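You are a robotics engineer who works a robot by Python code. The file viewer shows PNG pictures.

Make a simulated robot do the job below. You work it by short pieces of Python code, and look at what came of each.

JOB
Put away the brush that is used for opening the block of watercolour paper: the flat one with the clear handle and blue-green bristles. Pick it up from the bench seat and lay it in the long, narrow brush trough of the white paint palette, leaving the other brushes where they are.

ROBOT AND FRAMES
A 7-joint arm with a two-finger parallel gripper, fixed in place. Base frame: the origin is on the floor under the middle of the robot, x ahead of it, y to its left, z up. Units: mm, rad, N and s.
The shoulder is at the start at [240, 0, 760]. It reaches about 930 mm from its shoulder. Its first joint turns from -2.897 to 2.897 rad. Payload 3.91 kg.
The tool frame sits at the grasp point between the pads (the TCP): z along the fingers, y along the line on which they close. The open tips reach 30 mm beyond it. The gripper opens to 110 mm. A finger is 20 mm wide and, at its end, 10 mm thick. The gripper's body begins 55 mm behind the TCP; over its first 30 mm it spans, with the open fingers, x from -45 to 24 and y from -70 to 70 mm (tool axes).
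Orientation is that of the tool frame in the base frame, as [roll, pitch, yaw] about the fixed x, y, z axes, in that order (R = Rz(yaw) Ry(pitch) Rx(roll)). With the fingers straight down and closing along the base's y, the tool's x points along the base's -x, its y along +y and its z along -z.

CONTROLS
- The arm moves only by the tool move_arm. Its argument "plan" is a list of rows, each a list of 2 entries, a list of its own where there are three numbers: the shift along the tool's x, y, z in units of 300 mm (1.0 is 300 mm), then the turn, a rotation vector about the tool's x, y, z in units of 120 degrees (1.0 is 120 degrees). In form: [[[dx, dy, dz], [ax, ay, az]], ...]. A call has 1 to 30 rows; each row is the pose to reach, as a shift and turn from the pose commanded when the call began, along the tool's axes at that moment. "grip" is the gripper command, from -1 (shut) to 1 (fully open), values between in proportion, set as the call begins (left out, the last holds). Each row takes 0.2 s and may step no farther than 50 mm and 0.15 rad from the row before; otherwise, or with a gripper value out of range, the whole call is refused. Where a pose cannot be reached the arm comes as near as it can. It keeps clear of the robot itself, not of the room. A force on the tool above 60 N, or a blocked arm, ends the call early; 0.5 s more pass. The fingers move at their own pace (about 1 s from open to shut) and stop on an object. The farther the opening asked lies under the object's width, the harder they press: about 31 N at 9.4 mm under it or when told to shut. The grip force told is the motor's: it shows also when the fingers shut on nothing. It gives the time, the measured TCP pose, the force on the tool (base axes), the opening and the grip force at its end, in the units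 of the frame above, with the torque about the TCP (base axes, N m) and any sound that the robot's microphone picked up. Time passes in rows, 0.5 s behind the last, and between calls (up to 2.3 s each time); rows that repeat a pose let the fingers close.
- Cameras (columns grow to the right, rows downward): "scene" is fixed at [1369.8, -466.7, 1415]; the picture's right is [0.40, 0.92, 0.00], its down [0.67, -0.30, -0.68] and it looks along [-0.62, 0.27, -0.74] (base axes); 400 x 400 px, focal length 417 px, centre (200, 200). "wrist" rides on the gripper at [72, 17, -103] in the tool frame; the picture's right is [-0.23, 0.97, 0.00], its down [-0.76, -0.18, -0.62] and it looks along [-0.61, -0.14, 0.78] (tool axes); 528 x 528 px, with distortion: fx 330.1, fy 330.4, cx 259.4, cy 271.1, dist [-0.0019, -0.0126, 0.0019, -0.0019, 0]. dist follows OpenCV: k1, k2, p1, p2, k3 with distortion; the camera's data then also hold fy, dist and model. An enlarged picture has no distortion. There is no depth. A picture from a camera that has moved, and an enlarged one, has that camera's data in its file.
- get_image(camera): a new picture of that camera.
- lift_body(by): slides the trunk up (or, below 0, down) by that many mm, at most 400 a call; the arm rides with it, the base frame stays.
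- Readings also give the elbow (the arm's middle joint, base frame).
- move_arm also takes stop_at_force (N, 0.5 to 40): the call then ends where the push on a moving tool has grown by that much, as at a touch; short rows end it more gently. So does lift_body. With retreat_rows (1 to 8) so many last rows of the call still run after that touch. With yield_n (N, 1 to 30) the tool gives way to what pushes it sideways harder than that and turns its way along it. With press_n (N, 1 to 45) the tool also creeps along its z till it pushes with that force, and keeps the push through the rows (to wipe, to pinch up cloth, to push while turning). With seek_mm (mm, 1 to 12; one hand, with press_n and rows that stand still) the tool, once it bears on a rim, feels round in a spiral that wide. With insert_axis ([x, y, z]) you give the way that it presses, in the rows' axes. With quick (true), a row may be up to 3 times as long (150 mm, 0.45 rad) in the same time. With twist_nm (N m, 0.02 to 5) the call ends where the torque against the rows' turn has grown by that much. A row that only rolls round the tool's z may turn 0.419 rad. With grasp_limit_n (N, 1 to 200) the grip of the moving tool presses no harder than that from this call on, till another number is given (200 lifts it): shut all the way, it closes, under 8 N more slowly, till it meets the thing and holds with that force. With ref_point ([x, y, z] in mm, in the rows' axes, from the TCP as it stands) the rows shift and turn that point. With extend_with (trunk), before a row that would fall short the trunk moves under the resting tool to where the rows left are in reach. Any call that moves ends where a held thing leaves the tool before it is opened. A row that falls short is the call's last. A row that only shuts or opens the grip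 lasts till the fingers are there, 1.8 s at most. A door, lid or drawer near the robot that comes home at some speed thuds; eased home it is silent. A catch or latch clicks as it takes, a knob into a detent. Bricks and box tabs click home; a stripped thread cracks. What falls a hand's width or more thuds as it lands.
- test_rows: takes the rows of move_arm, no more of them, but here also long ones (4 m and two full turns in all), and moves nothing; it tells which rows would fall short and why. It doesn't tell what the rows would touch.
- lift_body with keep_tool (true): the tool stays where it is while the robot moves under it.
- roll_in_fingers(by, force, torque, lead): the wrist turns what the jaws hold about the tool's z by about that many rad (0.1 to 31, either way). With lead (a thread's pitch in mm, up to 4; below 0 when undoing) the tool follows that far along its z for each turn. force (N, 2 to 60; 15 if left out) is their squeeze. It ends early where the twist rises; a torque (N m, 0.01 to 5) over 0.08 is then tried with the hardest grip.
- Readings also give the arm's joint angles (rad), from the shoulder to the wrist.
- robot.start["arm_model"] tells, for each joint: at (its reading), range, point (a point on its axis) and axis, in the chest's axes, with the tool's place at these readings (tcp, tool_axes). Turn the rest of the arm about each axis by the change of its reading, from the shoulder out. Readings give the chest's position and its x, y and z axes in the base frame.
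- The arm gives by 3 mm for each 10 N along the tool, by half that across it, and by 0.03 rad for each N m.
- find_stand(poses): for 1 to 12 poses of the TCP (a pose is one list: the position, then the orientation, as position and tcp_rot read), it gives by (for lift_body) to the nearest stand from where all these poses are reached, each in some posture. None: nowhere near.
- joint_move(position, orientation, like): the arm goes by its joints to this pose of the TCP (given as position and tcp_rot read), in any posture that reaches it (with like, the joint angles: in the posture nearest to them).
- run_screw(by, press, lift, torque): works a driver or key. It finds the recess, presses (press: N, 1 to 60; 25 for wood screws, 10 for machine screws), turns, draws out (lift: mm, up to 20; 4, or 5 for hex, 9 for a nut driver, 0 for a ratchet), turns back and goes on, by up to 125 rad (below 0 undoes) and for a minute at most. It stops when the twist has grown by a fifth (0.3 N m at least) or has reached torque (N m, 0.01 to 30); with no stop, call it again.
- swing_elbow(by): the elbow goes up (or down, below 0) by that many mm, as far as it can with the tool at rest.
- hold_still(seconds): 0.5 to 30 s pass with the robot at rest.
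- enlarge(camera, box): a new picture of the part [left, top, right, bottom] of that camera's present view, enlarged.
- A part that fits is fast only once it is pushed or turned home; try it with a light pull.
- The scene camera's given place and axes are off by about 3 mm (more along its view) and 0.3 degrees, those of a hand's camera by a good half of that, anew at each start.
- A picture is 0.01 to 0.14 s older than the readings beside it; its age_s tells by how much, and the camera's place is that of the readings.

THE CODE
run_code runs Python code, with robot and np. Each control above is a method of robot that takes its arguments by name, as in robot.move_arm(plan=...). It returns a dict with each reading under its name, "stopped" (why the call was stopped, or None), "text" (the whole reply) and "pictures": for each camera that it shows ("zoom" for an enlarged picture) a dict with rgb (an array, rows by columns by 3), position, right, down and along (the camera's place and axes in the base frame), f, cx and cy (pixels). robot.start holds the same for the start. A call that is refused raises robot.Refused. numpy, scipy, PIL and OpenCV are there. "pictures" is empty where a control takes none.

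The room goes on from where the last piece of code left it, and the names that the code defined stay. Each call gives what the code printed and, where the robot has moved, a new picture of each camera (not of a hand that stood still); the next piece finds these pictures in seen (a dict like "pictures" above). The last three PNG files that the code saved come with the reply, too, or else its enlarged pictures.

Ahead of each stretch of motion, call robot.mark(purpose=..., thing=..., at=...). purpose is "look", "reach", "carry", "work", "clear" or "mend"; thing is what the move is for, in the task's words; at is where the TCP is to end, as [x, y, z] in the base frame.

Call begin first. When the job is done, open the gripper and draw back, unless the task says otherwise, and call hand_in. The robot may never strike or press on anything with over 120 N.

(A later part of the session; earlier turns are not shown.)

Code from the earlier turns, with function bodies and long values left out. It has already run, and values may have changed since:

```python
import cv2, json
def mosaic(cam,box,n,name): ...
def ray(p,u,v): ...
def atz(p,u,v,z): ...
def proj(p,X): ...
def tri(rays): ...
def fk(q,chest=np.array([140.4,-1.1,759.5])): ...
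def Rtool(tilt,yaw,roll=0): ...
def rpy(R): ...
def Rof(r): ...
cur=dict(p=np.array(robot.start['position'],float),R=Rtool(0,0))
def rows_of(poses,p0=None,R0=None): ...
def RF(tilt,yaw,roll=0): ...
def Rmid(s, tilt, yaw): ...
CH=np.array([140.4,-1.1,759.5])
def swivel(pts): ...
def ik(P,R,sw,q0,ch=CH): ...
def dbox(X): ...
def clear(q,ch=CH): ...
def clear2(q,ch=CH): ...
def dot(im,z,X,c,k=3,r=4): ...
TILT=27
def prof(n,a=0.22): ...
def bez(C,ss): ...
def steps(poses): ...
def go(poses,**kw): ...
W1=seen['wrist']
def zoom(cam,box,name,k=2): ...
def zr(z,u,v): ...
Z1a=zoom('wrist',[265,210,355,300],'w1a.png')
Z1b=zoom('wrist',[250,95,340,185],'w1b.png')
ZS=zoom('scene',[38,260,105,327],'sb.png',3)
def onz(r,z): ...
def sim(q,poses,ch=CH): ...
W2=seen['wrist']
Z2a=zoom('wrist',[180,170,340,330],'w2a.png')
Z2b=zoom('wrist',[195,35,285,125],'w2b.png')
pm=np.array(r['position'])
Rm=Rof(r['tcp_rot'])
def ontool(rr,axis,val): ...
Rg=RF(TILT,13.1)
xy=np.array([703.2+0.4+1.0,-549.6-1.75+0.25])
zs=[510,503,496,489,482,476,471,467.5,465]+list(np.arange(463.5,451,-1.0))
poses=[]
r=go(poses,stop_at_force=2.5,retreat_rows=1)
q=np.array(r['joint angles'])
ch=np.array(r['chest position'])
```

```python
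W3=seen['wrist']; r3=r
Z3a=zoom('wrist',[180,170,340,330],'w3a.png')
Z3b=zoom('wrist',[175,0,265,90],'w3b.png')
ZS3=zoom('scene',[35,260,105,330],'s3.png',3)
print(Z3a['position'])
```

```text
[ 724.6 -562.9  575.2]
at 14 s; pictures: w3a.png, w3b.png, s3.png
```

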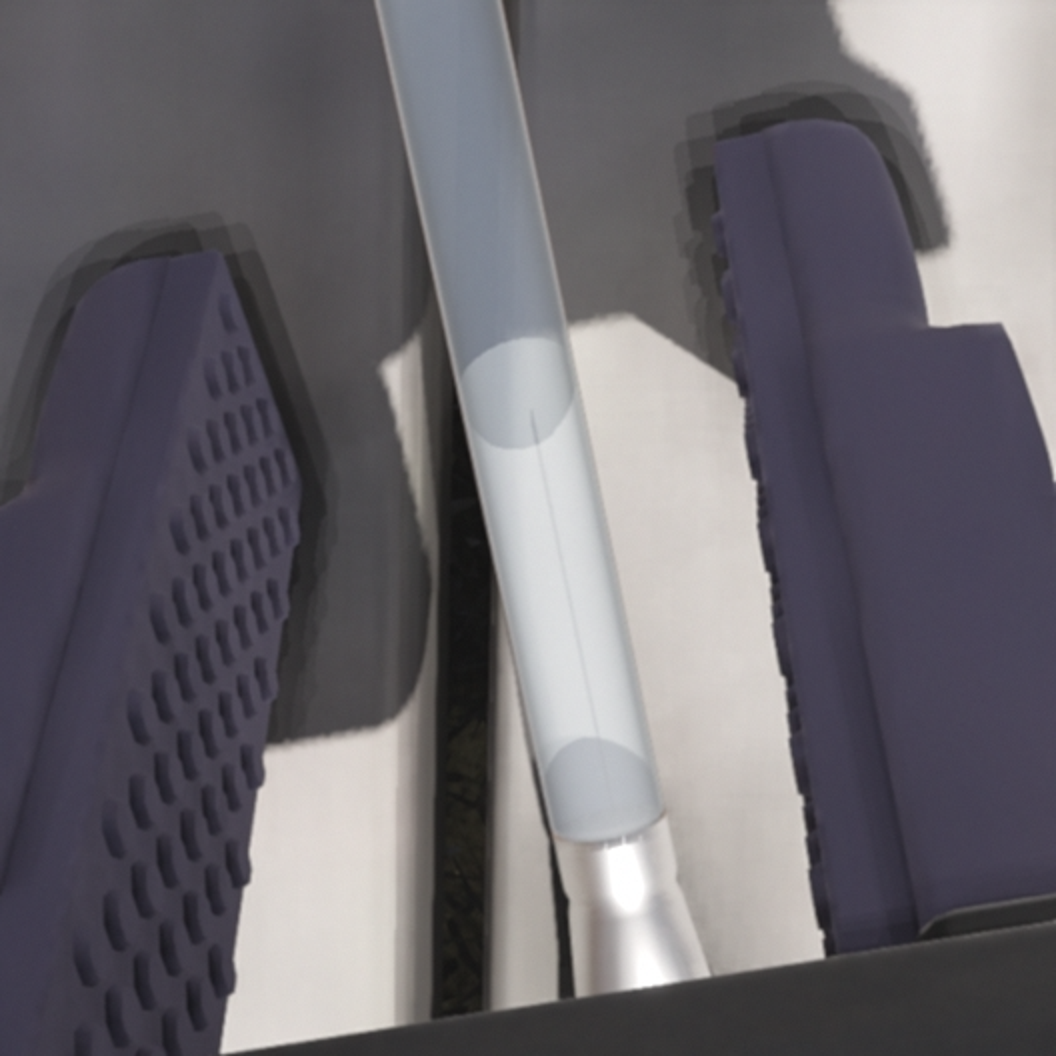

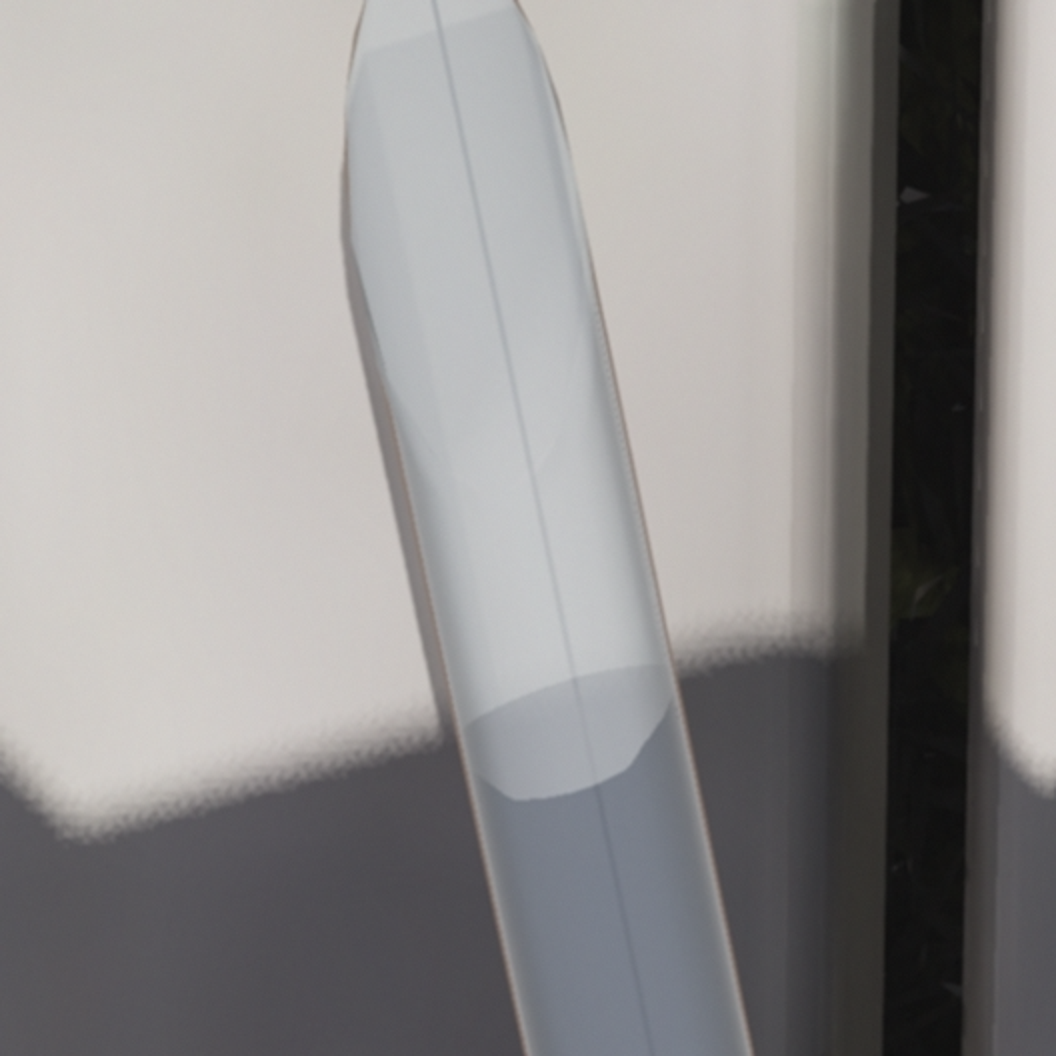

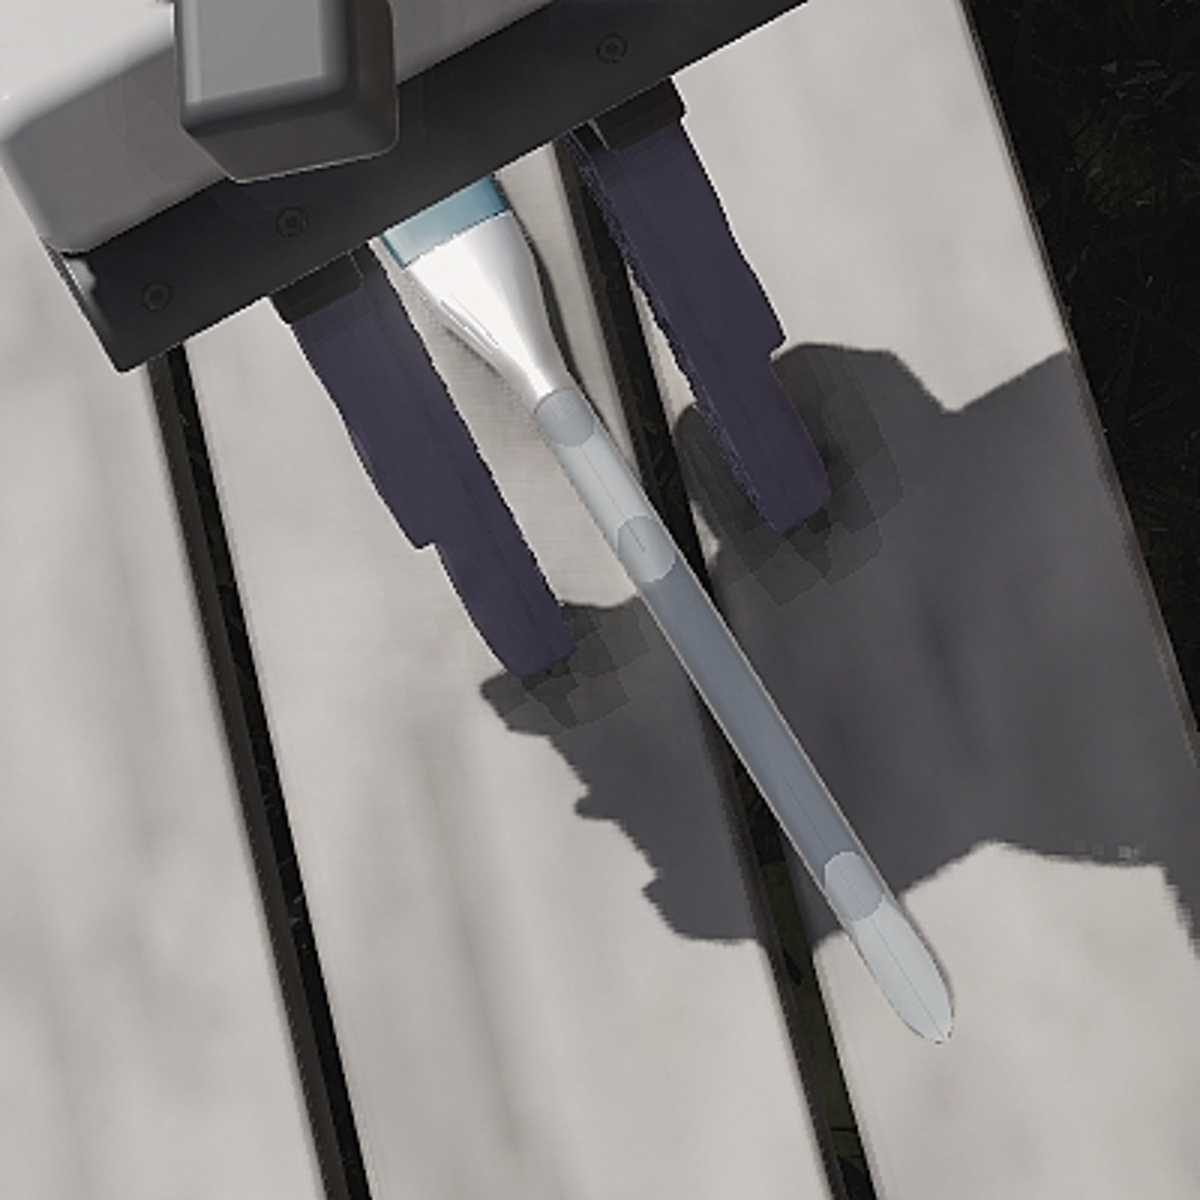

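```python
print('neck w2-w3',tri([zr(Z2a,652,638),zr(Z3a,610,825)]), 'w1-w3',tri([zr(Z1a,503,212),zr(Z3a,610,825)]))
for z in (416,420,424,428,432):
    print(z,[round(float(np.linalg.norm(onz(zr(Z,*a),z)-onz(zr(Z,*b),z))),2) for Z,a,b in ((Z1a,(461,220),(546,205)),(Z2a,(610,645),(694,630)),(Z3a,(553,838),(667,812)))],
      [onz(zr(Z,*a),z).round(1)[:2] for Z,a in ((Z1a,(503,212)),(Z2a,(652,638)),(Z3a,(610,825)))])
def ortho(p,z,x0,x1,y0,y1,res=0.25):
    xs=np.arange(x0,x1,res); ys=np.arange(y0,y1,res)
    Xg,Yg=np.meshgrid(xs,ys,indexing='ij'); V=np.stack([Xg,Yg,np.full_like(Xg,z)],-1)-p['position']
    w=V@p['along']; x=V@p['right']/w; y=V@p['down']/w
    if p.get('dist') is not None:
        k1,k2,p1,p2,k3=p['dist']; r2=x*x+y*y; s=1+k1*r2+k2*r2*r2
        x,y=x*s+2*p1*x*y+p2*(r2+2*x*x), y*s+p1*(r2+2*y*y)+2*p2*x*y
    return cv2.remap(p['rgb'],(p['cx']+p['f']*x).astype('f4'),(p['cy']+p.get('fy',p['f'])*y).astype('f4'),cv2.INTER_LINEAR),xs,ys
from scipy.signal import find_peaks
for z in (412,416,420,424,428):
    out=[]
    for Wp in (W1,W2,W3):
        o,xs,ys=ortho(Wp,z,775,795,-700,-470,0.1)
        g=o.mean((0,2)); dg=np.gradient(cv2.GaussianBlur(g[:,None],(1,0),0,sigmaY=4)[:,0])
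        pk,_=find_peaks(np.abs(dg),height=2.0,distance=25)
        out.append([round(float(ys[i]),1) for i in pk])
    print(z); [print('   ',a) for a in out]
```

```text
neck w2-w3 (array([ 676.137, -554.266,  410.165]), [0.54, 0.54]) w1-w3 (array([ 680.791, -554.502,  425.577]), [0.09, 0.09])
416 [8.39, 8.86, 8.97] [array([ 680.1, -554.9]), array([ 677.2, -555. ]), array([ 677.9, -554.1])]
420 [8.3, 8.7, 8.74] [array([ 680.4, -554.7]), array([ 678. , -555.2]), array([ 679.1, -554.3])]
424 [8.21, 8.54, 8.52] [array([ 680.7, -554.5]), array([ 678.8, -555.3]), array([ 680.3, -554.5])]
428 [8.13, 8.38, 8.29] [array([ 681. , -554.3]), array([ 679.6, -555.5]), array([ 681.5, -554.7])]
432 [8.04, 8.22, 8.07] [array([ 681.3, -554.1]), array([ 680.4, -555.6]), array([ 682.6, -554.9])]
412
    [-683.8, -677.5, -614.6, -608.6, -545.1, -539.8, -475.9]
    [-699.0, -686.5, -679.8, -616.1, -609.9, -545.8, -540.3, -475.5]
    [-659.1, -615.7, -609.1, -544.8, -537.8]
416
    [-682.3, -676.0, -613.7, -607.9, -545.1, -539.8, -476.5]
    [-696.7, -684.3, -677.8, -615.2, -609.1, -546.2, -540.6, -477.1]
    [-656.5, -614.4, -608.0, -545.3, -541.5, -538.7, -476.1]
420
    [-680.8, -674.6, -612.9, -607.2, -545.0, -539.8, -477.1]
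    [-694.2, -682.1, -675.7, -614.3, -608.3, -546.5, -540.9, -478.6]
    [-653.9, -613.1, -606.9, -545.7, -542.0, -539.4, -478.2]
424
    [-679.3, -673.2, -612.1, -606.4, -544.9, -539.7, -477.8]
    [-691.6, -679.9, -673.6, -613.3, -607.4, -546.8, -541.3, -480.2]
    [-651.3, -611.8, -605.7, -546.1, -540.1, -480.4]
428
    [-677.8, -671.7, -611.3, -605.7, -544.8, -539.7, -478.4]
    [-689.0, -677.8, -671.6, -612.4, -606.6, -547.1, -541.7, -481.7]
    [-648.7, -610.5, -604.6, -546.6, -540.8, -482.5]
at 14 s; pictures: none, as the robot has not moved
```

```python
cur['R']=Rg
robot.mark(purpose='reach',thing='flat brush with the clear handle',at=[703,-551,452])
r=go([(cur['p'],Rg)],grip=-1,grasp_limit_n=16)
Z4=zoom('wrist',[180,170,340,330],'w4a.png')
ZS4=zoom('scene',[35,260,105,330],'s4.png',3)
```

```text
time_s: 15.7
position: [703.0, -550.7, 450.5]
tcp_rot: [-3.14, -0.472, 0.226]
force: [-0.5, 0.3, 0.7]
mean force: [-0.22, 0.04, 0.24]
ft_torque: [0.01, 0.0, -0.01]
opening: 6.6
grasp_force: 18.9
joint angles: [1.374, 1.283, -1.34, 0.766, -1.559, 1.218, -0.934]
elbow: [341.5, -334.5, 665.5]
joints allow a turn about the tool's z of: [3.84, -1.92]
trunk travel left (down, up): [-275.0, 407.0]
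chest position: [140.4, -1.2, 759.9]
chest axes: [[1.0, 0.0, 0.0], [0.0, 1.0, 0.0], [0.0, 0.0, 1.0]]
at 16 s; pictures: scene, wrist, w4a.png, s4.png
```

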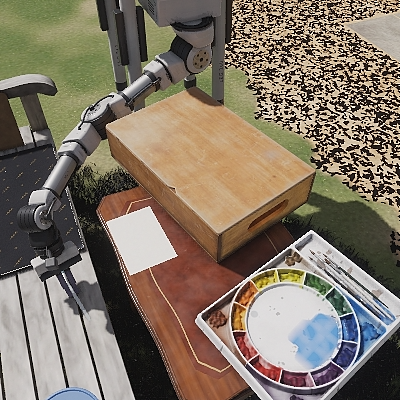

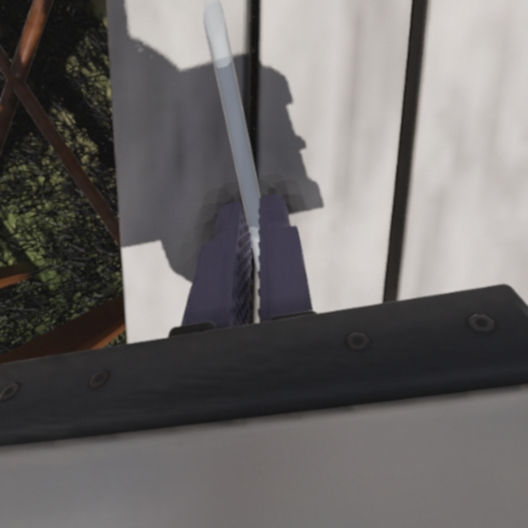

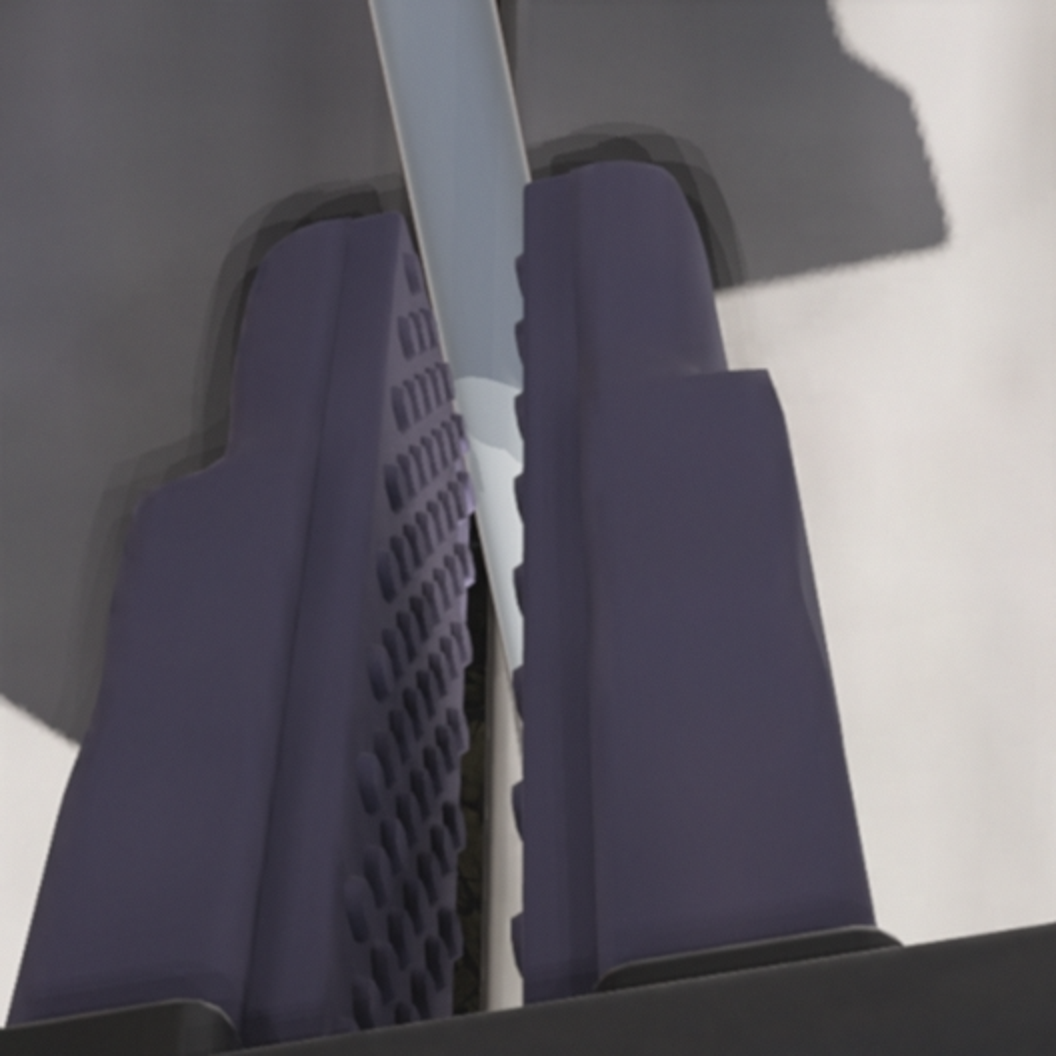

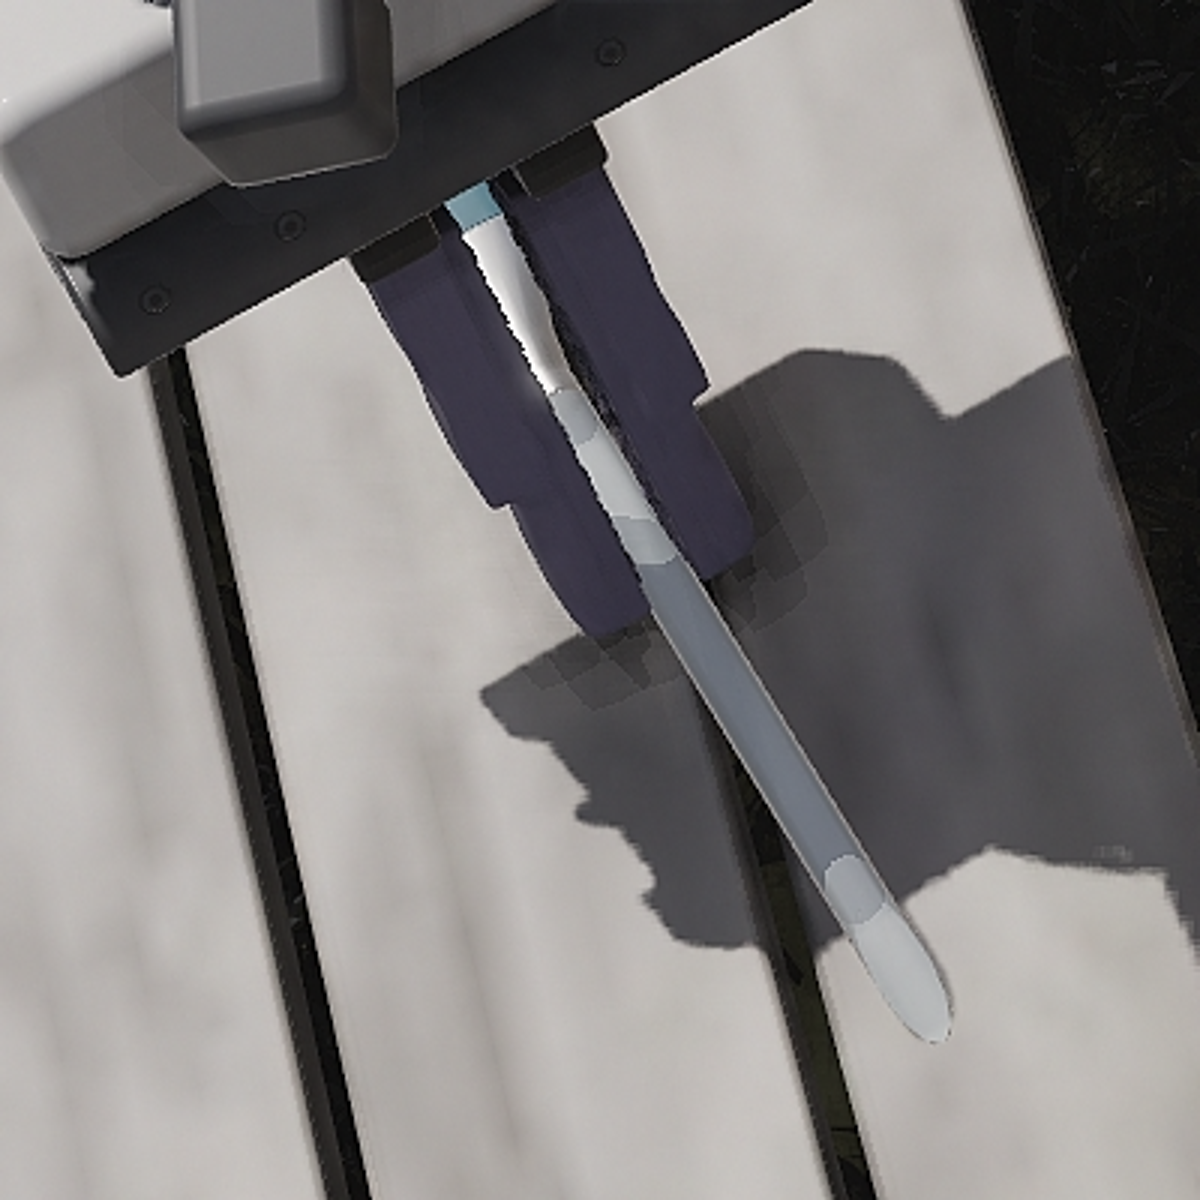

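```python
qg=np.array(r['joint angles']); pg=np.array(r['position']); 
for dz in (150,180,210,240):
    ch=CH+[0,0,dz]; p0=pg+[0,0,dz]
    H3=np.array([1005,25,745.])
    Ps=bez([p0,p0+[30,60,0]+[0,0,870-p0[2]],[940,-130,840],H3],np.linspace(0,1,20))
    ps=[(p,RF(TILT,13.1+1.8*i/19)) for i,p in enumerate(Ps)]+[(H3+(np.array([1012,40,637])-H3)*s,RF(TILT,14.9)) for s in (.3,.6,1)]
    qs=sim(qg,ps,ch)
    cl=[clear2(q,ch) for q in qs]
    db=min(dbox(p+[0,0,-31]+t*np.array([.974,.227,0])) for p,R in ps for t in (-85,-40,0,50,105))
    print(dz,{k:min(c[k] for c in cl[2:]) for k in cl[0]},'brush',round(db),'end',cl[-1],swivel(fk(qs[-1],ch)[2]),qs[-1], 'q6max',max(q[5] for q in qs))
```

```text
150 {'up': 138, 'elb': 140, 'foreThick': 122, 'foreThin': 114, 'hand': 75} brush 49 end {'up': 138, 'elb': 140, 'foreThick': 122, 'foreThin': 114, 'hand': 131} 96.59504267067737 [ 0.391  1.405 -1.518  0.825 -1.822  1.034  0.205] q6max 1.3530881579057426
180 {'up': 152, 'elb': 154, 'foreThick': 130, 'foreThin': 117, 'hand': 77} brush 50 end {'up': 152, 'elb': 154, 'foreThick': 130, 'foreThin': 117, 'hand': 131} 97.56760334496123 [ 0.372  1.36  -1.515  0.783 -1.843  0.996  0.185] q6max 1.3272951929997083
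210 {'up': 167, 'elb': 169, 'foreThick': 137, 'foreThin': 120, 'hand': 79} brush 50 end {'up': 167, 'elb': 169, 'foreThick': 137, 'foreThin': 120, 'hand': 131} 98.60074381554276 [ 0.346  1.315 -1.508  0.725 -1.859  0.955  0.155] q6max 1.3027138105877634
240 {'up': 182, 'elb': 184, 'foreThick': 146, 'foreThin': 123, 'hand': 81} brush 50 end {'up': 182, 'elb': 184, 'foreThick': 146, 'foreThin': 123, 'hand': 131} 99.70654217712743 [ 0.308  1.273 -1.493  0.645 -1.864  0.911  0.111] q6max 1.279864855495645
at 16 s; pictures: none, as the robot has not moved
```

```python
robot.mark(purpose='carry',thing='flat brush with the clear handle',at=[703,-551,611])
r=robot.lift_body(by=160); print(r['text'])
W5=robot.get_image(camera='wrist')['pictures']['wrist']
Z5=zoom('wrist',[120,0,400,280],'w5.png')
ZS5=zoom('scene',[0,180,120,300],'s5.png',3)
```

```text
time_s: 18.0
position: [702.4, -551.6, 609.8]
tcp_rot: [-3.14, -0.472, 0.226]
force: [-0.7, -0.2, 0.3]
ft_torque: [-0.03, 0.07, -0.01]
opening: 6.5
grasp_force: 19.0
joint angles: [1.372, 1.285, -1.347, 0.764, -1.552, 1.216, -0.934]
elbow: [341.8, -332.6, 825.7]
trunk travel left (down, up): [-435.0, 247.0]
chest position: [138.7, 0.6, 918.9]
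chest axes: [[1.0, 0.0, 0.0002], [0.0, 1.0, -0.0001], [-0.0002, 0.0001, 1.0]]
at 18 s; pictures: scene, wrist, w5.png, s5.png
```

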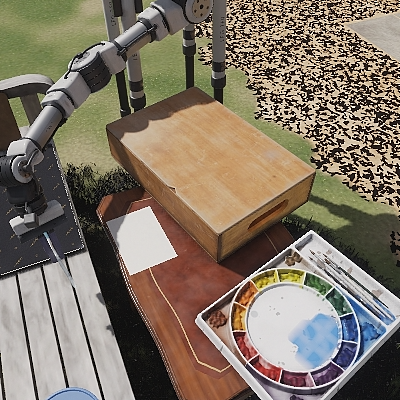

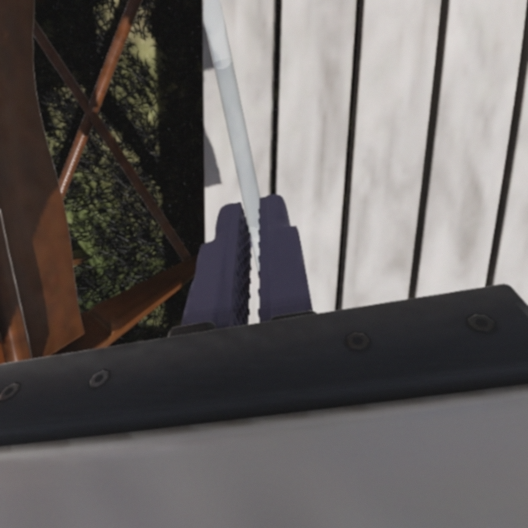

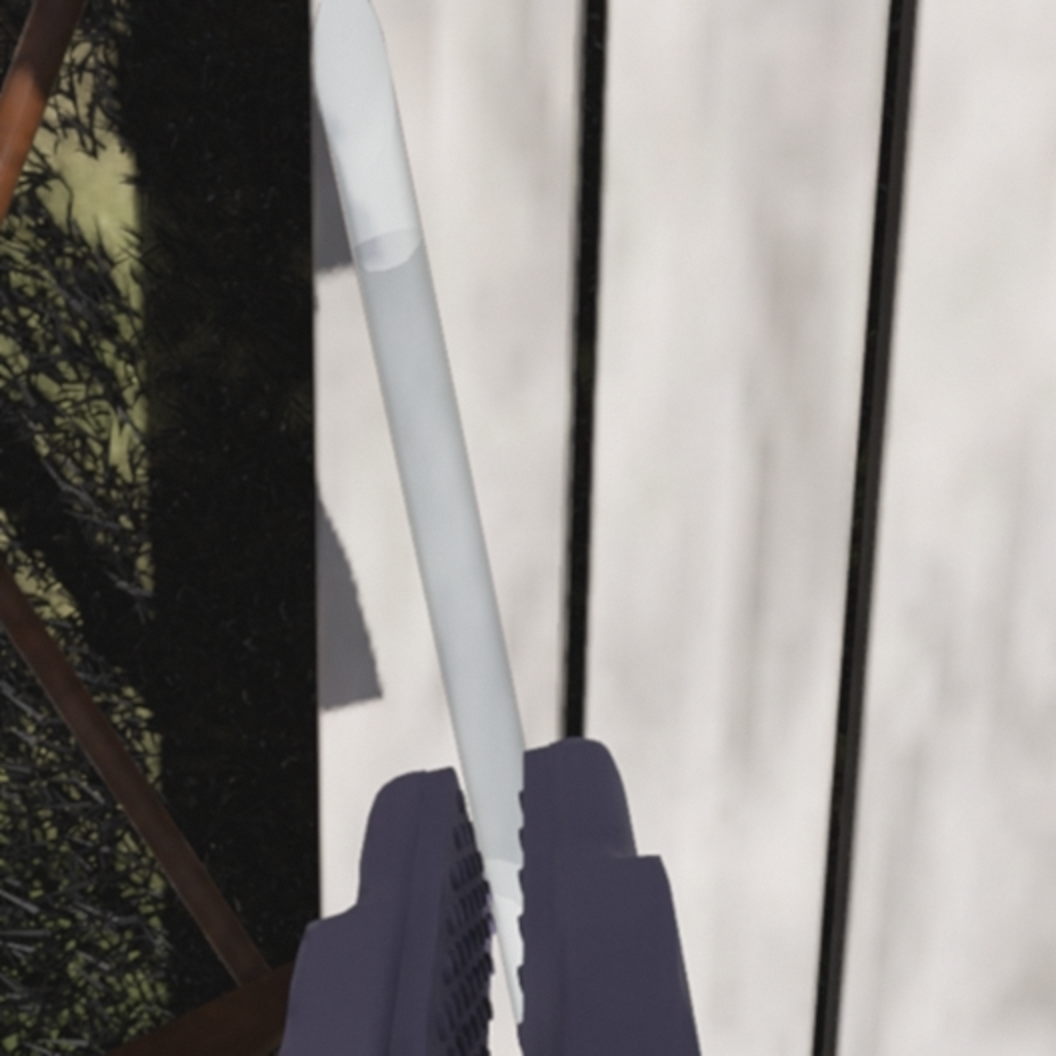

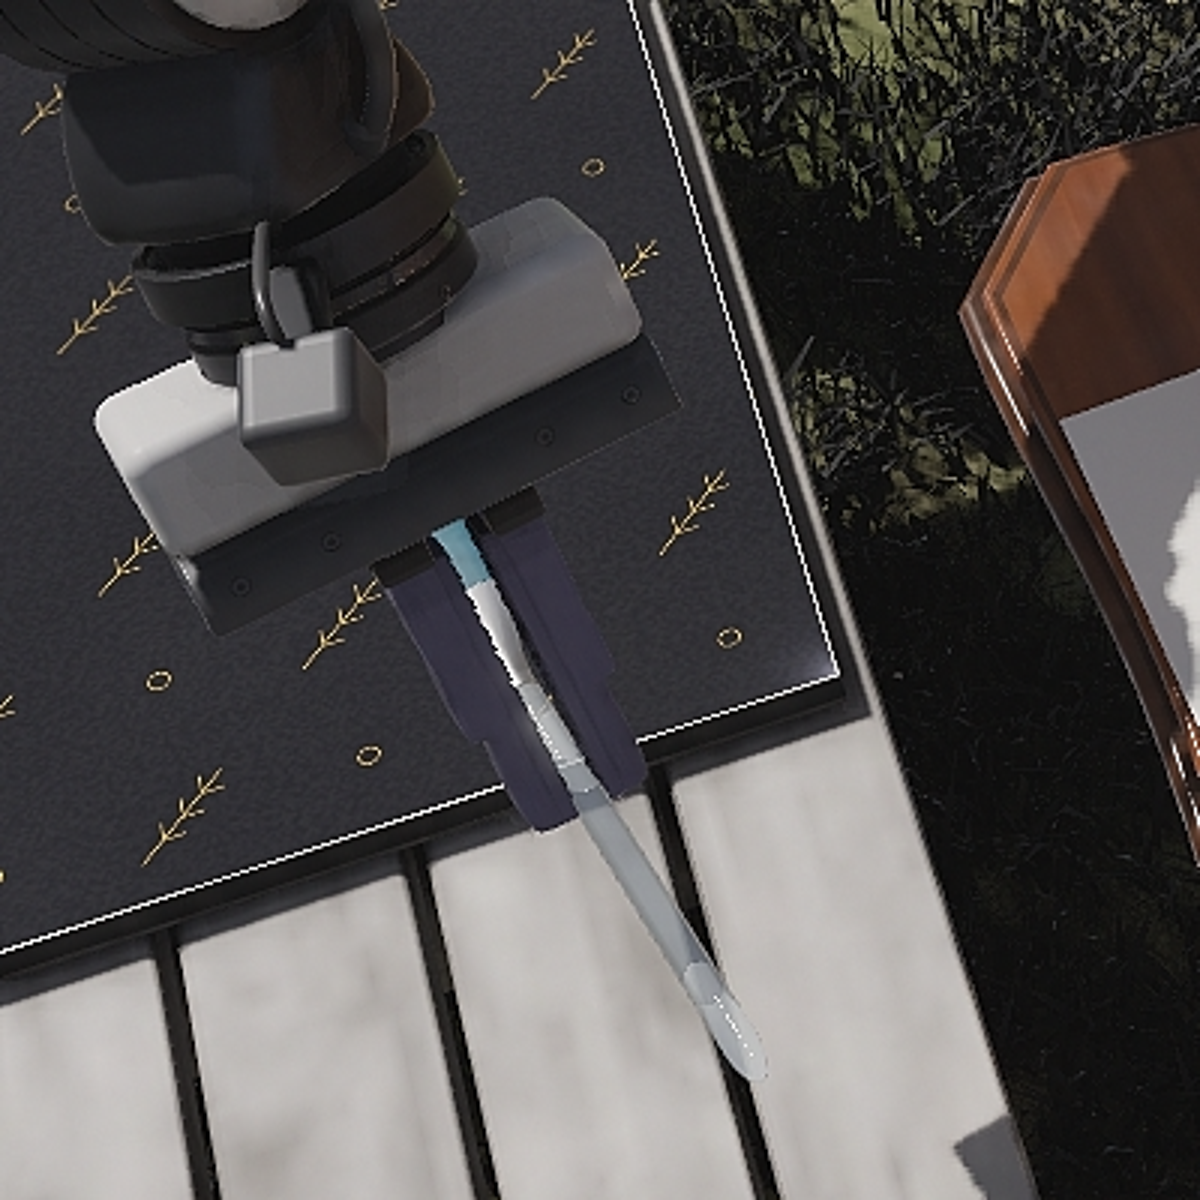

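```python
cur['p']=np.array(r['position'])+[1.5,0,0.5]; cur['R']=Rg
p0=cur['p'].copy(); H3=np.array([995,-28,785.])
ss=prof(24,0.28)
Ps=bez([p0,[725,-510,840],[900,-220,840],H3],ss)
poses=[(p,RF(TILT,13.1+1.8*s)) for p,s in zip(Ps,ss)]
print(steps(poses),min(dbox(p+[0,0,-31]+t*np.array([.974,.227,0])) for p,R in poses for t in (-85,-40,0,50,105)))
ch=np.array(r['chest position']); qs=sim(np.array(r['joint angles']),poses,ch); cl=[clear2(q,ch) for q in qs]
print({k:min(c[k] for c in cl) for k in cl[0]})
t=robot.test_rows(plan=rows_of(poses)); print(t['text'])
if 'every row' in t['text']:
    robot.mark(purpose='carry',thing='flat brush with the clear handle',at=H3.tolist())
    r=go(poses)
    q=np.array(r['joint angles']); ch=np.array(r['chest position'])
    print('swivel',swivel(fk(q,ch)[2]),clear2(q,ch))
```

```text
(np.float64(36.214524096259986), 0.0016434220966724143) 60.99936418844574
{'up': 157, 'elb': 140, 'foreThick': 129, 'foreThin': 157, 'hand': 81}
every row is in reach
time_s: 23.4
position: [995.1, -28.2, 786.7]
tcp_rot: [-3.139, -0.474, 0.254]
force: [-0.4, 0.0, 0.8]
ft_torque: [-0.02, 0.01, -0.01]
opening: 7.0
grasp_force: 19.7
joint angles: [0.564, 1.578, -1.433, 0.979, -1.714, 1.222, 0.164]
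elbow: [562.9, -161.5, 929.4]
joints allow a turn about the tool's z of: [2.793, -3.142]
trunk travel left (down, up): [-435.0, 247.0]
chest position: [139.9, 0.6, 922.6]
chest axes: [[1.0, 0.0, 0.0], [0.0, 1.0, 0.0001], [0.0, -0.0001, 1.0]]
swivel 96.76760085156381 {'up': 212, 'elb': 218, 'foreThick': 215, 'foreThin': 234, 'hand': 170}
at 23 s; pictures: scene, wrist
```

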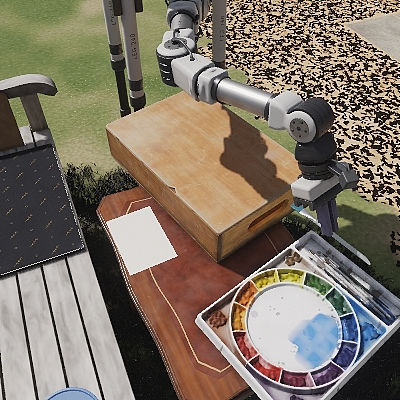

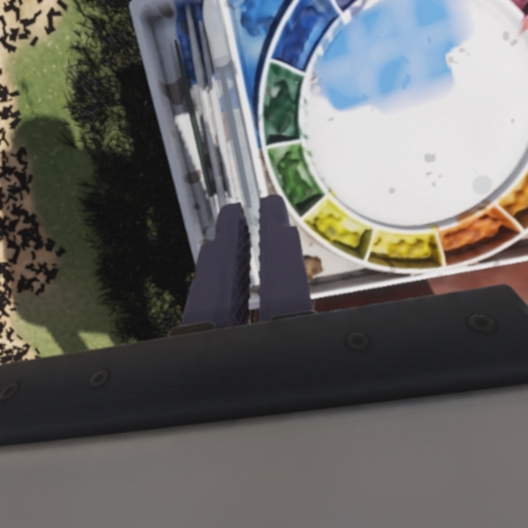

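```python
W6=seen['wrist']; r6=r
Z6a=zoom('wrist',[120,0,260,140],'w6a.png')
Z6b=zoom('wrist',[150,120,330,300],'w6b.png')
ZS6=zoom('scene',[290,220,400,330],'s6.png',3)
print(Z6a['position'])
```

```text
[1016.9  -40.4  911.8]
at 23 s; pictures: w6a.png, w6b.png, s6.png
```

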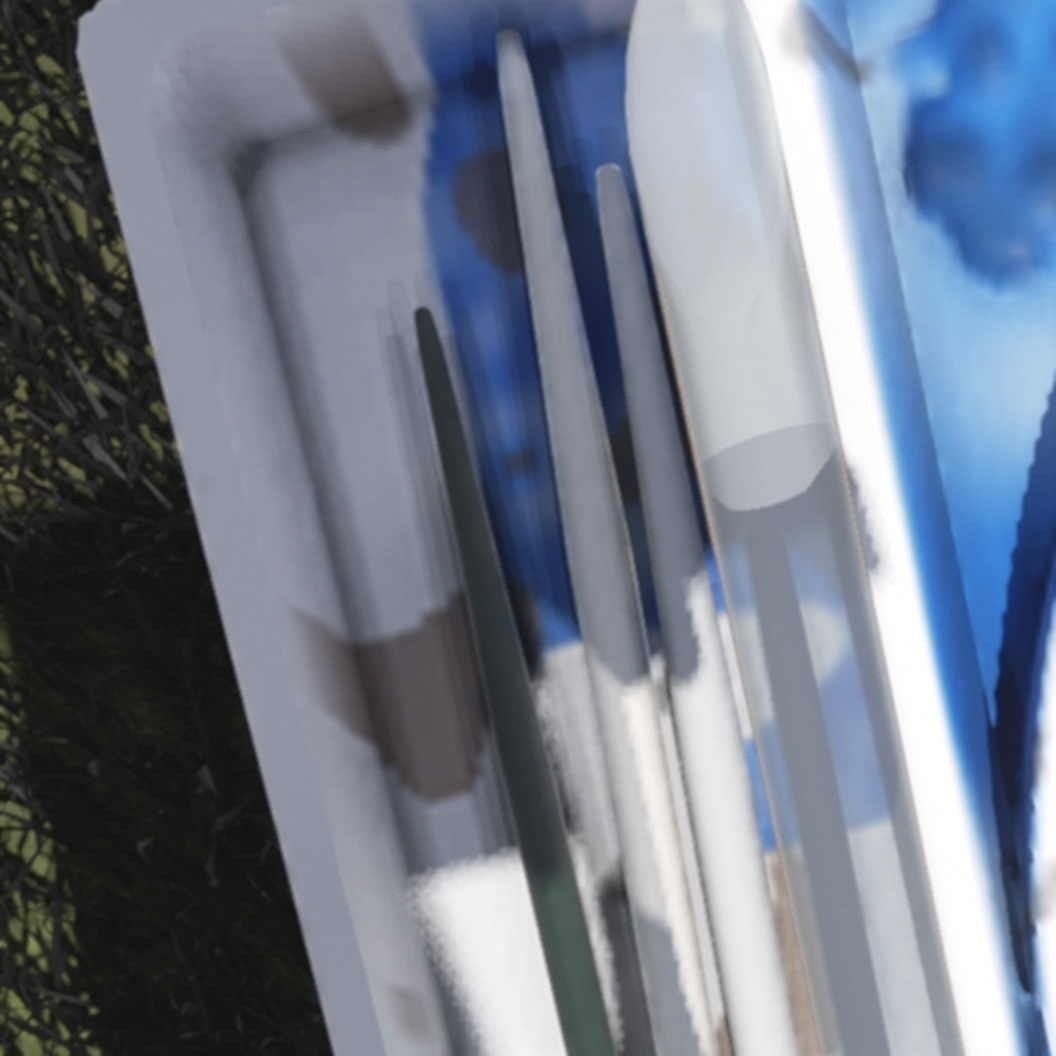

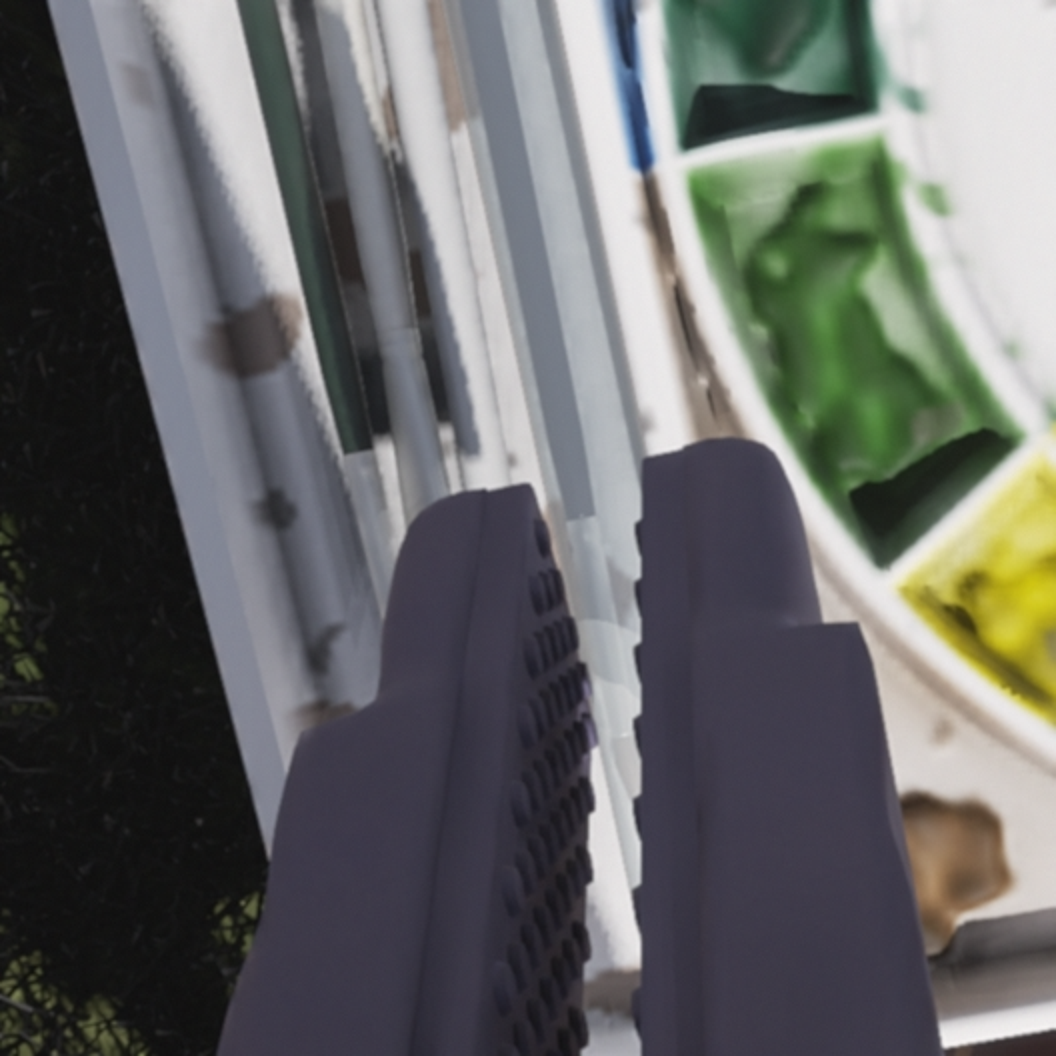

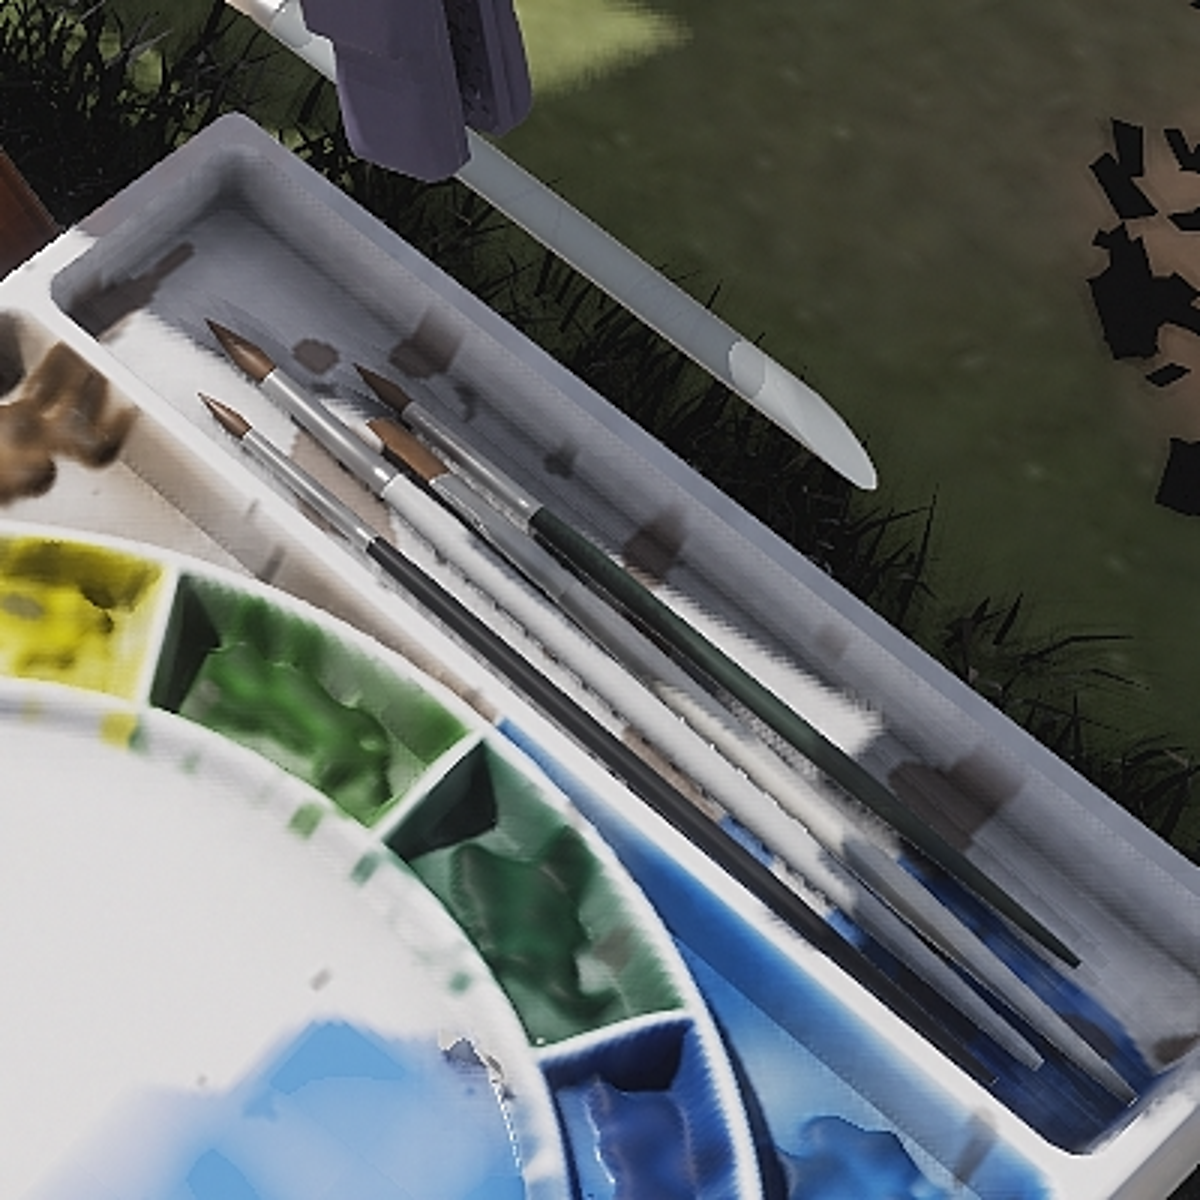

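```python
np.set_printoptions(precision=1,suppress=True)
u_=np.array([np.cos(np.radians(14.9)),np.sin(np.radians(14.9)),0]); n_=np.array([-u_[1],u_[0],0])
def sn(P): return np.array([P@u_,P@n_,P[2]]).round(1)
F={'green_end':(zr(Z6a,423,310),zr(ZS6,1078,965)),'flat_end':(zr(Z6a,508,34),zr(ZS6,1135,1099)),'white_end':(zr(Z6a,609,168),zr(ZS6,1040,1064)),
'green_fer':(zr(Z6b,358,452),zr(ZS6,536,518)),'blk_fer':(zr(Z6b,580,518),zr(ZS6,371,543)),
'spot':(zr(Z6b,277,510),zr(ZS6,559,462)),'divider_out':(zr(Z6b,675,165),zr(ZS6,478,733)),'div2':(zr(Z6b,888,580),zr(ZS6,172,568)),
'blue_edge':(zr(Z6b,640,172),zr(ZS6,500,718))}
for k,v in F.items():
    P,e=tri(v); print(k,P,e,sn(P))
print('wrist-only at floor / rim heights')
for z in (596,600,604):
    print(z,{k:sn(onz(zr(Z,u,v),z)) for k,(Z,u,v) in dict(floorcorner=(Z6a,243,165),flooredge1=(Z6a,360,660),flooredge2=(Z6b,200,200),flooredge3=(Z6b,305,660)).items()})
    print(z,'scene',{k:sn(onz(zr(Z,u,v),z)) for k,(Z,u,v) in dict(floorcorner=(ZS6,228,195),flooredge=(ZS6,1130,935)).items()})
for z in (614,618,622,626):
    print(z,{k:sn(onz(zr(Z,u,v),z)) for k,(Z,u,v) in dict(out1=(Z6a,80,50),out2=(Z6a,330,1050),out3=(Z6b,268,860),in1=(Z6a,160,130),in2=(Z6a,385,1000),in3=(Z6b,275,720)).items()})
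    print(z,'scene',{k:sn(onz(zr(Z,u,v),z)) for k,(Z,u,v) in dict(out1=(ZS6,260,127),out2=(ZS6,1195,865),in1=(ZS6,250,155),in2=(ZS6,1195,905),near1=(ZS6,60,310),near2=(ZS6,1055,1145),end0=(ZS6,130,210),end1=(ZS6,1140,1105)).items()})
# held brush end
P,e=tri([ray(W6,210,-3),zr(ZS6,873,488)]); print('held end',P,e,P-np.array(r6['position']))
```

```text
green_end [1140.3   66.   618.3] [0.65, 0.65] [1118.9 -229.4  618.3]
flat_end [1166.6   56.4  618.9] [0.46, 0.46] [1141.9 -245.5  618.9]
white_end [1153.8   45.   618.9] [0.58, 0.58] [1126.6 -253.2  618.9]
green_fer [1015.3   33.3  617.9] [1.56, 1.56] [ 989.8 -228.9  617.9]
blk_fer [1006.9   -1.1  617.2] [1.94, 1.94] [ 972.8 -259.9  617.2]
spot [1006.1   45.7  618.6] [1.49, 1.49] [ 984.  -214.6  618.6]
divider_out [1056.6  -13.7  627.7] [1.69, 1.69] [1017.6 -284.9  627.7]
div2 [1000.5  -47.6  627.2] [2.01, 2.01] [ 954.7 -303.3  627.2]
blue_edge [1055.7   -8.6  628.7] [1.25, 1.25] [1018.  -279.8  628.7]
wrist-only at floor / rim heights
596 {'floorcorner': array([1150.9, -206.1,  596. ]), 'flooredge1': array([1095.8, -205.7,  596. ]), 'flooredge2': array([1036.1, -206.6,  596. ]), 'flooredge3': array([ 961.3, -205.5,  596. ])}
596 scene {'floorcorner': array([ 884.2, -199.6,  596. ]), 'flooredge': array([1118.8, -200.3,  596. ])}
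600 {'floorcorner': array([1148.7, -207.3,  600. ]), 'flooredge1': array([1094.3, -206.9,  600. ]), 'flooredge2': array([1035.3, -207.8,  600. ]), 'flooredge3': array([ 961.5, -206.7,  600. ])}
600 scene {'floorcorner': array([ 885.7, -202.6,  600. ]), 'flooredge': array([1119.2, -203.3,  600. ])}
604 {'floorcorner': array([1146.4, -208.5,  604. ]), 'flooredge1': array([1092.7, -208.1,  604. ]), 'flooredge2': array([1034.5, -209. ,  604. ]), 'flooredge3': array([ 961.6, -207.9,  604. ])}
604 scene {'floorcorner': array([ 887.3, -205.5,  604. ]), 'flooredge': array([1119.6, -206.2,  604. ])}
614 {'out1': array([1156.5, -196.3,  614. ]), 'out2': array([1048.6, -196.1,  614. ]), 'out3': array([ 931.9, -197.1,  614. ]), 'in1': array([1146.6, -203.1,  614. ]), 'in2': array([1052.4, -204.3,  614. ]), 'in3': array([ 953.7, -203.8,  614. ])}
614 scene {'out1': array([ 882.9, -192.8,  614. ]), 'out2': array([1119.7, -190.5,  614. ]), 'in1': array([ 886.8, -200.6,  614. ]), 'in2': array([1124.8, -198.1,  614. ]), 'near1': array([ 889.4, -265.1,  614. ]), 'near2': array([1137.3, -262.2,  614. ]), 'end0': array([ 880.5, -232.9,  614. ]), 'end1': array([1142.5, -242.8,  614. ])}
618 {'out1': array([1154. , -197.7,  618. ]), 'out2': array([1047.5, -197.5,  618. ]), 'out3': array([ 932.4, -198.4,  618. ]), 'in1': array([1144.2, -204.4,  618. ]), 'in2': array([1051.4, -205.6,  618. ]), 'in3': array([ 953.9, -205.1,  618. ])}
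618 scene {'out1': array([ 884.5, -195.8,  618. ]), 'out2': array([1120.2, -193.5,  618. ]), 'in1': array([ 888.3, -203.6,  618. ]), 'in2': array([1125.2, -201.1,  618. ]), 'near1': array([ 891. , -267.7,  618. ]), 'near2': array([1137.6, -264.9,  618. ]), 'end0': array([ 882.1, -235.8,  618. ]), 'end1': array([1142.9, -245.6,  618. ])}
622 {'out1': array([1151.5, -199.1,  622. ]), 'out2': array([1046.5, -198.9,  622. ]), 'out3': array([ 933. , -199.8,  622. ]), 'in1': array([1141.9, -205.7,  622. ]), 'in2': array([1050.3, -206.8,  622. ]), 'in3': array([ 954.2, -206.4,  622. ])}
622 scene {'out1': array([ 886.1, -198.9,  622. ]), 'out2': array([1120.6, -196.6,  622. ]), 'in1': array([ 889.9, -206.6,  622. ]), 'in2': array([1125.6, -204.1,  622. ]), 'near1': array([ 892.6, -270.4,  622. ]), 'near2': array([1138. , -267.6,  622. ]), 'end0': array([ 883.7, -238.6,  622. ]), 'end1': array([1143.2, -248.4,  622. ])}
626 {'out1': array([1149. , -200.5,  626. ]), 'out2': array([1045.5, -200.3,  626. ]), 'out3': array([ 933.5, -201.2,  626. ]), 'in1': array([1139.5, -207. ,  626. ]), 'in2': array([1049.2, -208.1,  626. ]), 'in3': array([ 954.4, -207.7,  626. ])}
626 scene {'out1': array([ 887.7, -201.9,  626. ]), 'out2': array([1121. , -199.7,  626. ]), 'in1': array([ 891.5, -209.6,  626. ]), 'in2': array([1126. , -207.2,  626. ]), 'near1': array([ 894.1, -273.1,  626. ]), 'near2': array([1138.3, -270.3,  626. ]), 'end0': array([ 885.4, -241.5,  626. ]), 'end1': array([1143.5, -251.2,  626. ])}
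held end [1096.4   -0.3  760.6] [0.53, 0.53] [101.3  27.9 -26.1]
at 23 s; pictures: none, as the robot has not moved
```

```python
tipc=(onz(zr(Z1a,520,853),424)+onz(zr(Z1a,714,819),424))/2; endc=onz(zr(Z1b,420,138),421.5)
ub=np.array([np.cos(np.radians(13.1)),np.sin(np.radians(13.1)),0])
print('tip,end rel TCP',(tipc-pg)@ub,(endc-pg)@ub,np.linalg.norm(tipc-endc))
for z in (608,612): print('near end floor',sn(onz(zr(Z6b,612,975),z)),sn(onz(zr(Z6b,1000,918),z)))
for z in (622,626): print('near end rim',sn(onz(zr(Z6b,612,1012),z)),sn(onz(zr(Z6b,1000,975),z)))
def xyz(s,n,z): return u_*s+n_*n+np.array([0,0,z])
H4=xyz(985,-223,673)
ss=prof(9,0.4)
Ps=bez([cur['p'],H4+[0,0,60],H4],ss)
poses=[(p,RF(TILT,14.9)) for p in Ps]
print(steps(poses),H4)
robot.mark(purpose='carry',thing='flat brush with the clear handle',at=xyz(985,-223,649).round().tolist())
r=go(poses)
q=np.array(r['joint angles']); ch=np.array(r['chest position'])
print('swivel',swivel(fk(q,ch)[2]),clear2(q,ch),sn(np.array(r['position'])))
```

```text
tip,end rel TCP -85.53081588131764 108.6775288402949 194.22448725404536
near end floor [ 901.6 -247.1  608. ] [ 899.5 -310.3  608. ]
near end floor [ 902.5 -247.8  612. ] [ 900.5 -310.2  612. ]
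near end rim [ 899.  -248.3  622. ] [ 894.1 -308.3  622. ]
near end rim [ 900. -249.  626.] [ 895.2 -308.2  626. ]
(np.float64(21.206269664896485), 0.0) [1009.2   37.8  673. ]
time_s: 25.5
position: [1010.9, 37.8, 676.5]
tcp_rot: [-3.139, -0.474, 0.254]
force: [-0.2, 1.0, -0.3]
ft_torque: [0.01, 0.05, -0.01]
opening: 7.0
grasp_force: 19.6
joint angles: [0.412, 1.443, -1.517, 0.86, -1.798, 1.065, 0.218]
elbow: [581.5, -111.1, 877.0]
joints allow a turn about the tool's z of: [2.793, -3.142]
trunk travel left (down, up): [-435.0, 247.0]
chest position: [140.0, 0.6, 922.6]
chest axes: [[1.0, 0.0, -0.0001], [0.0, 1.0, 0.0], [0.0001, 0.0, 1.0]]
swivel 95.83735395209719 {'up': 165, 'elb': 167, 'foreThick': 155, 'foreThin': 150, 'hand': 147} [ 986.6 -223.4  676.5]
at 25 s; pictures: scene, wrist
```

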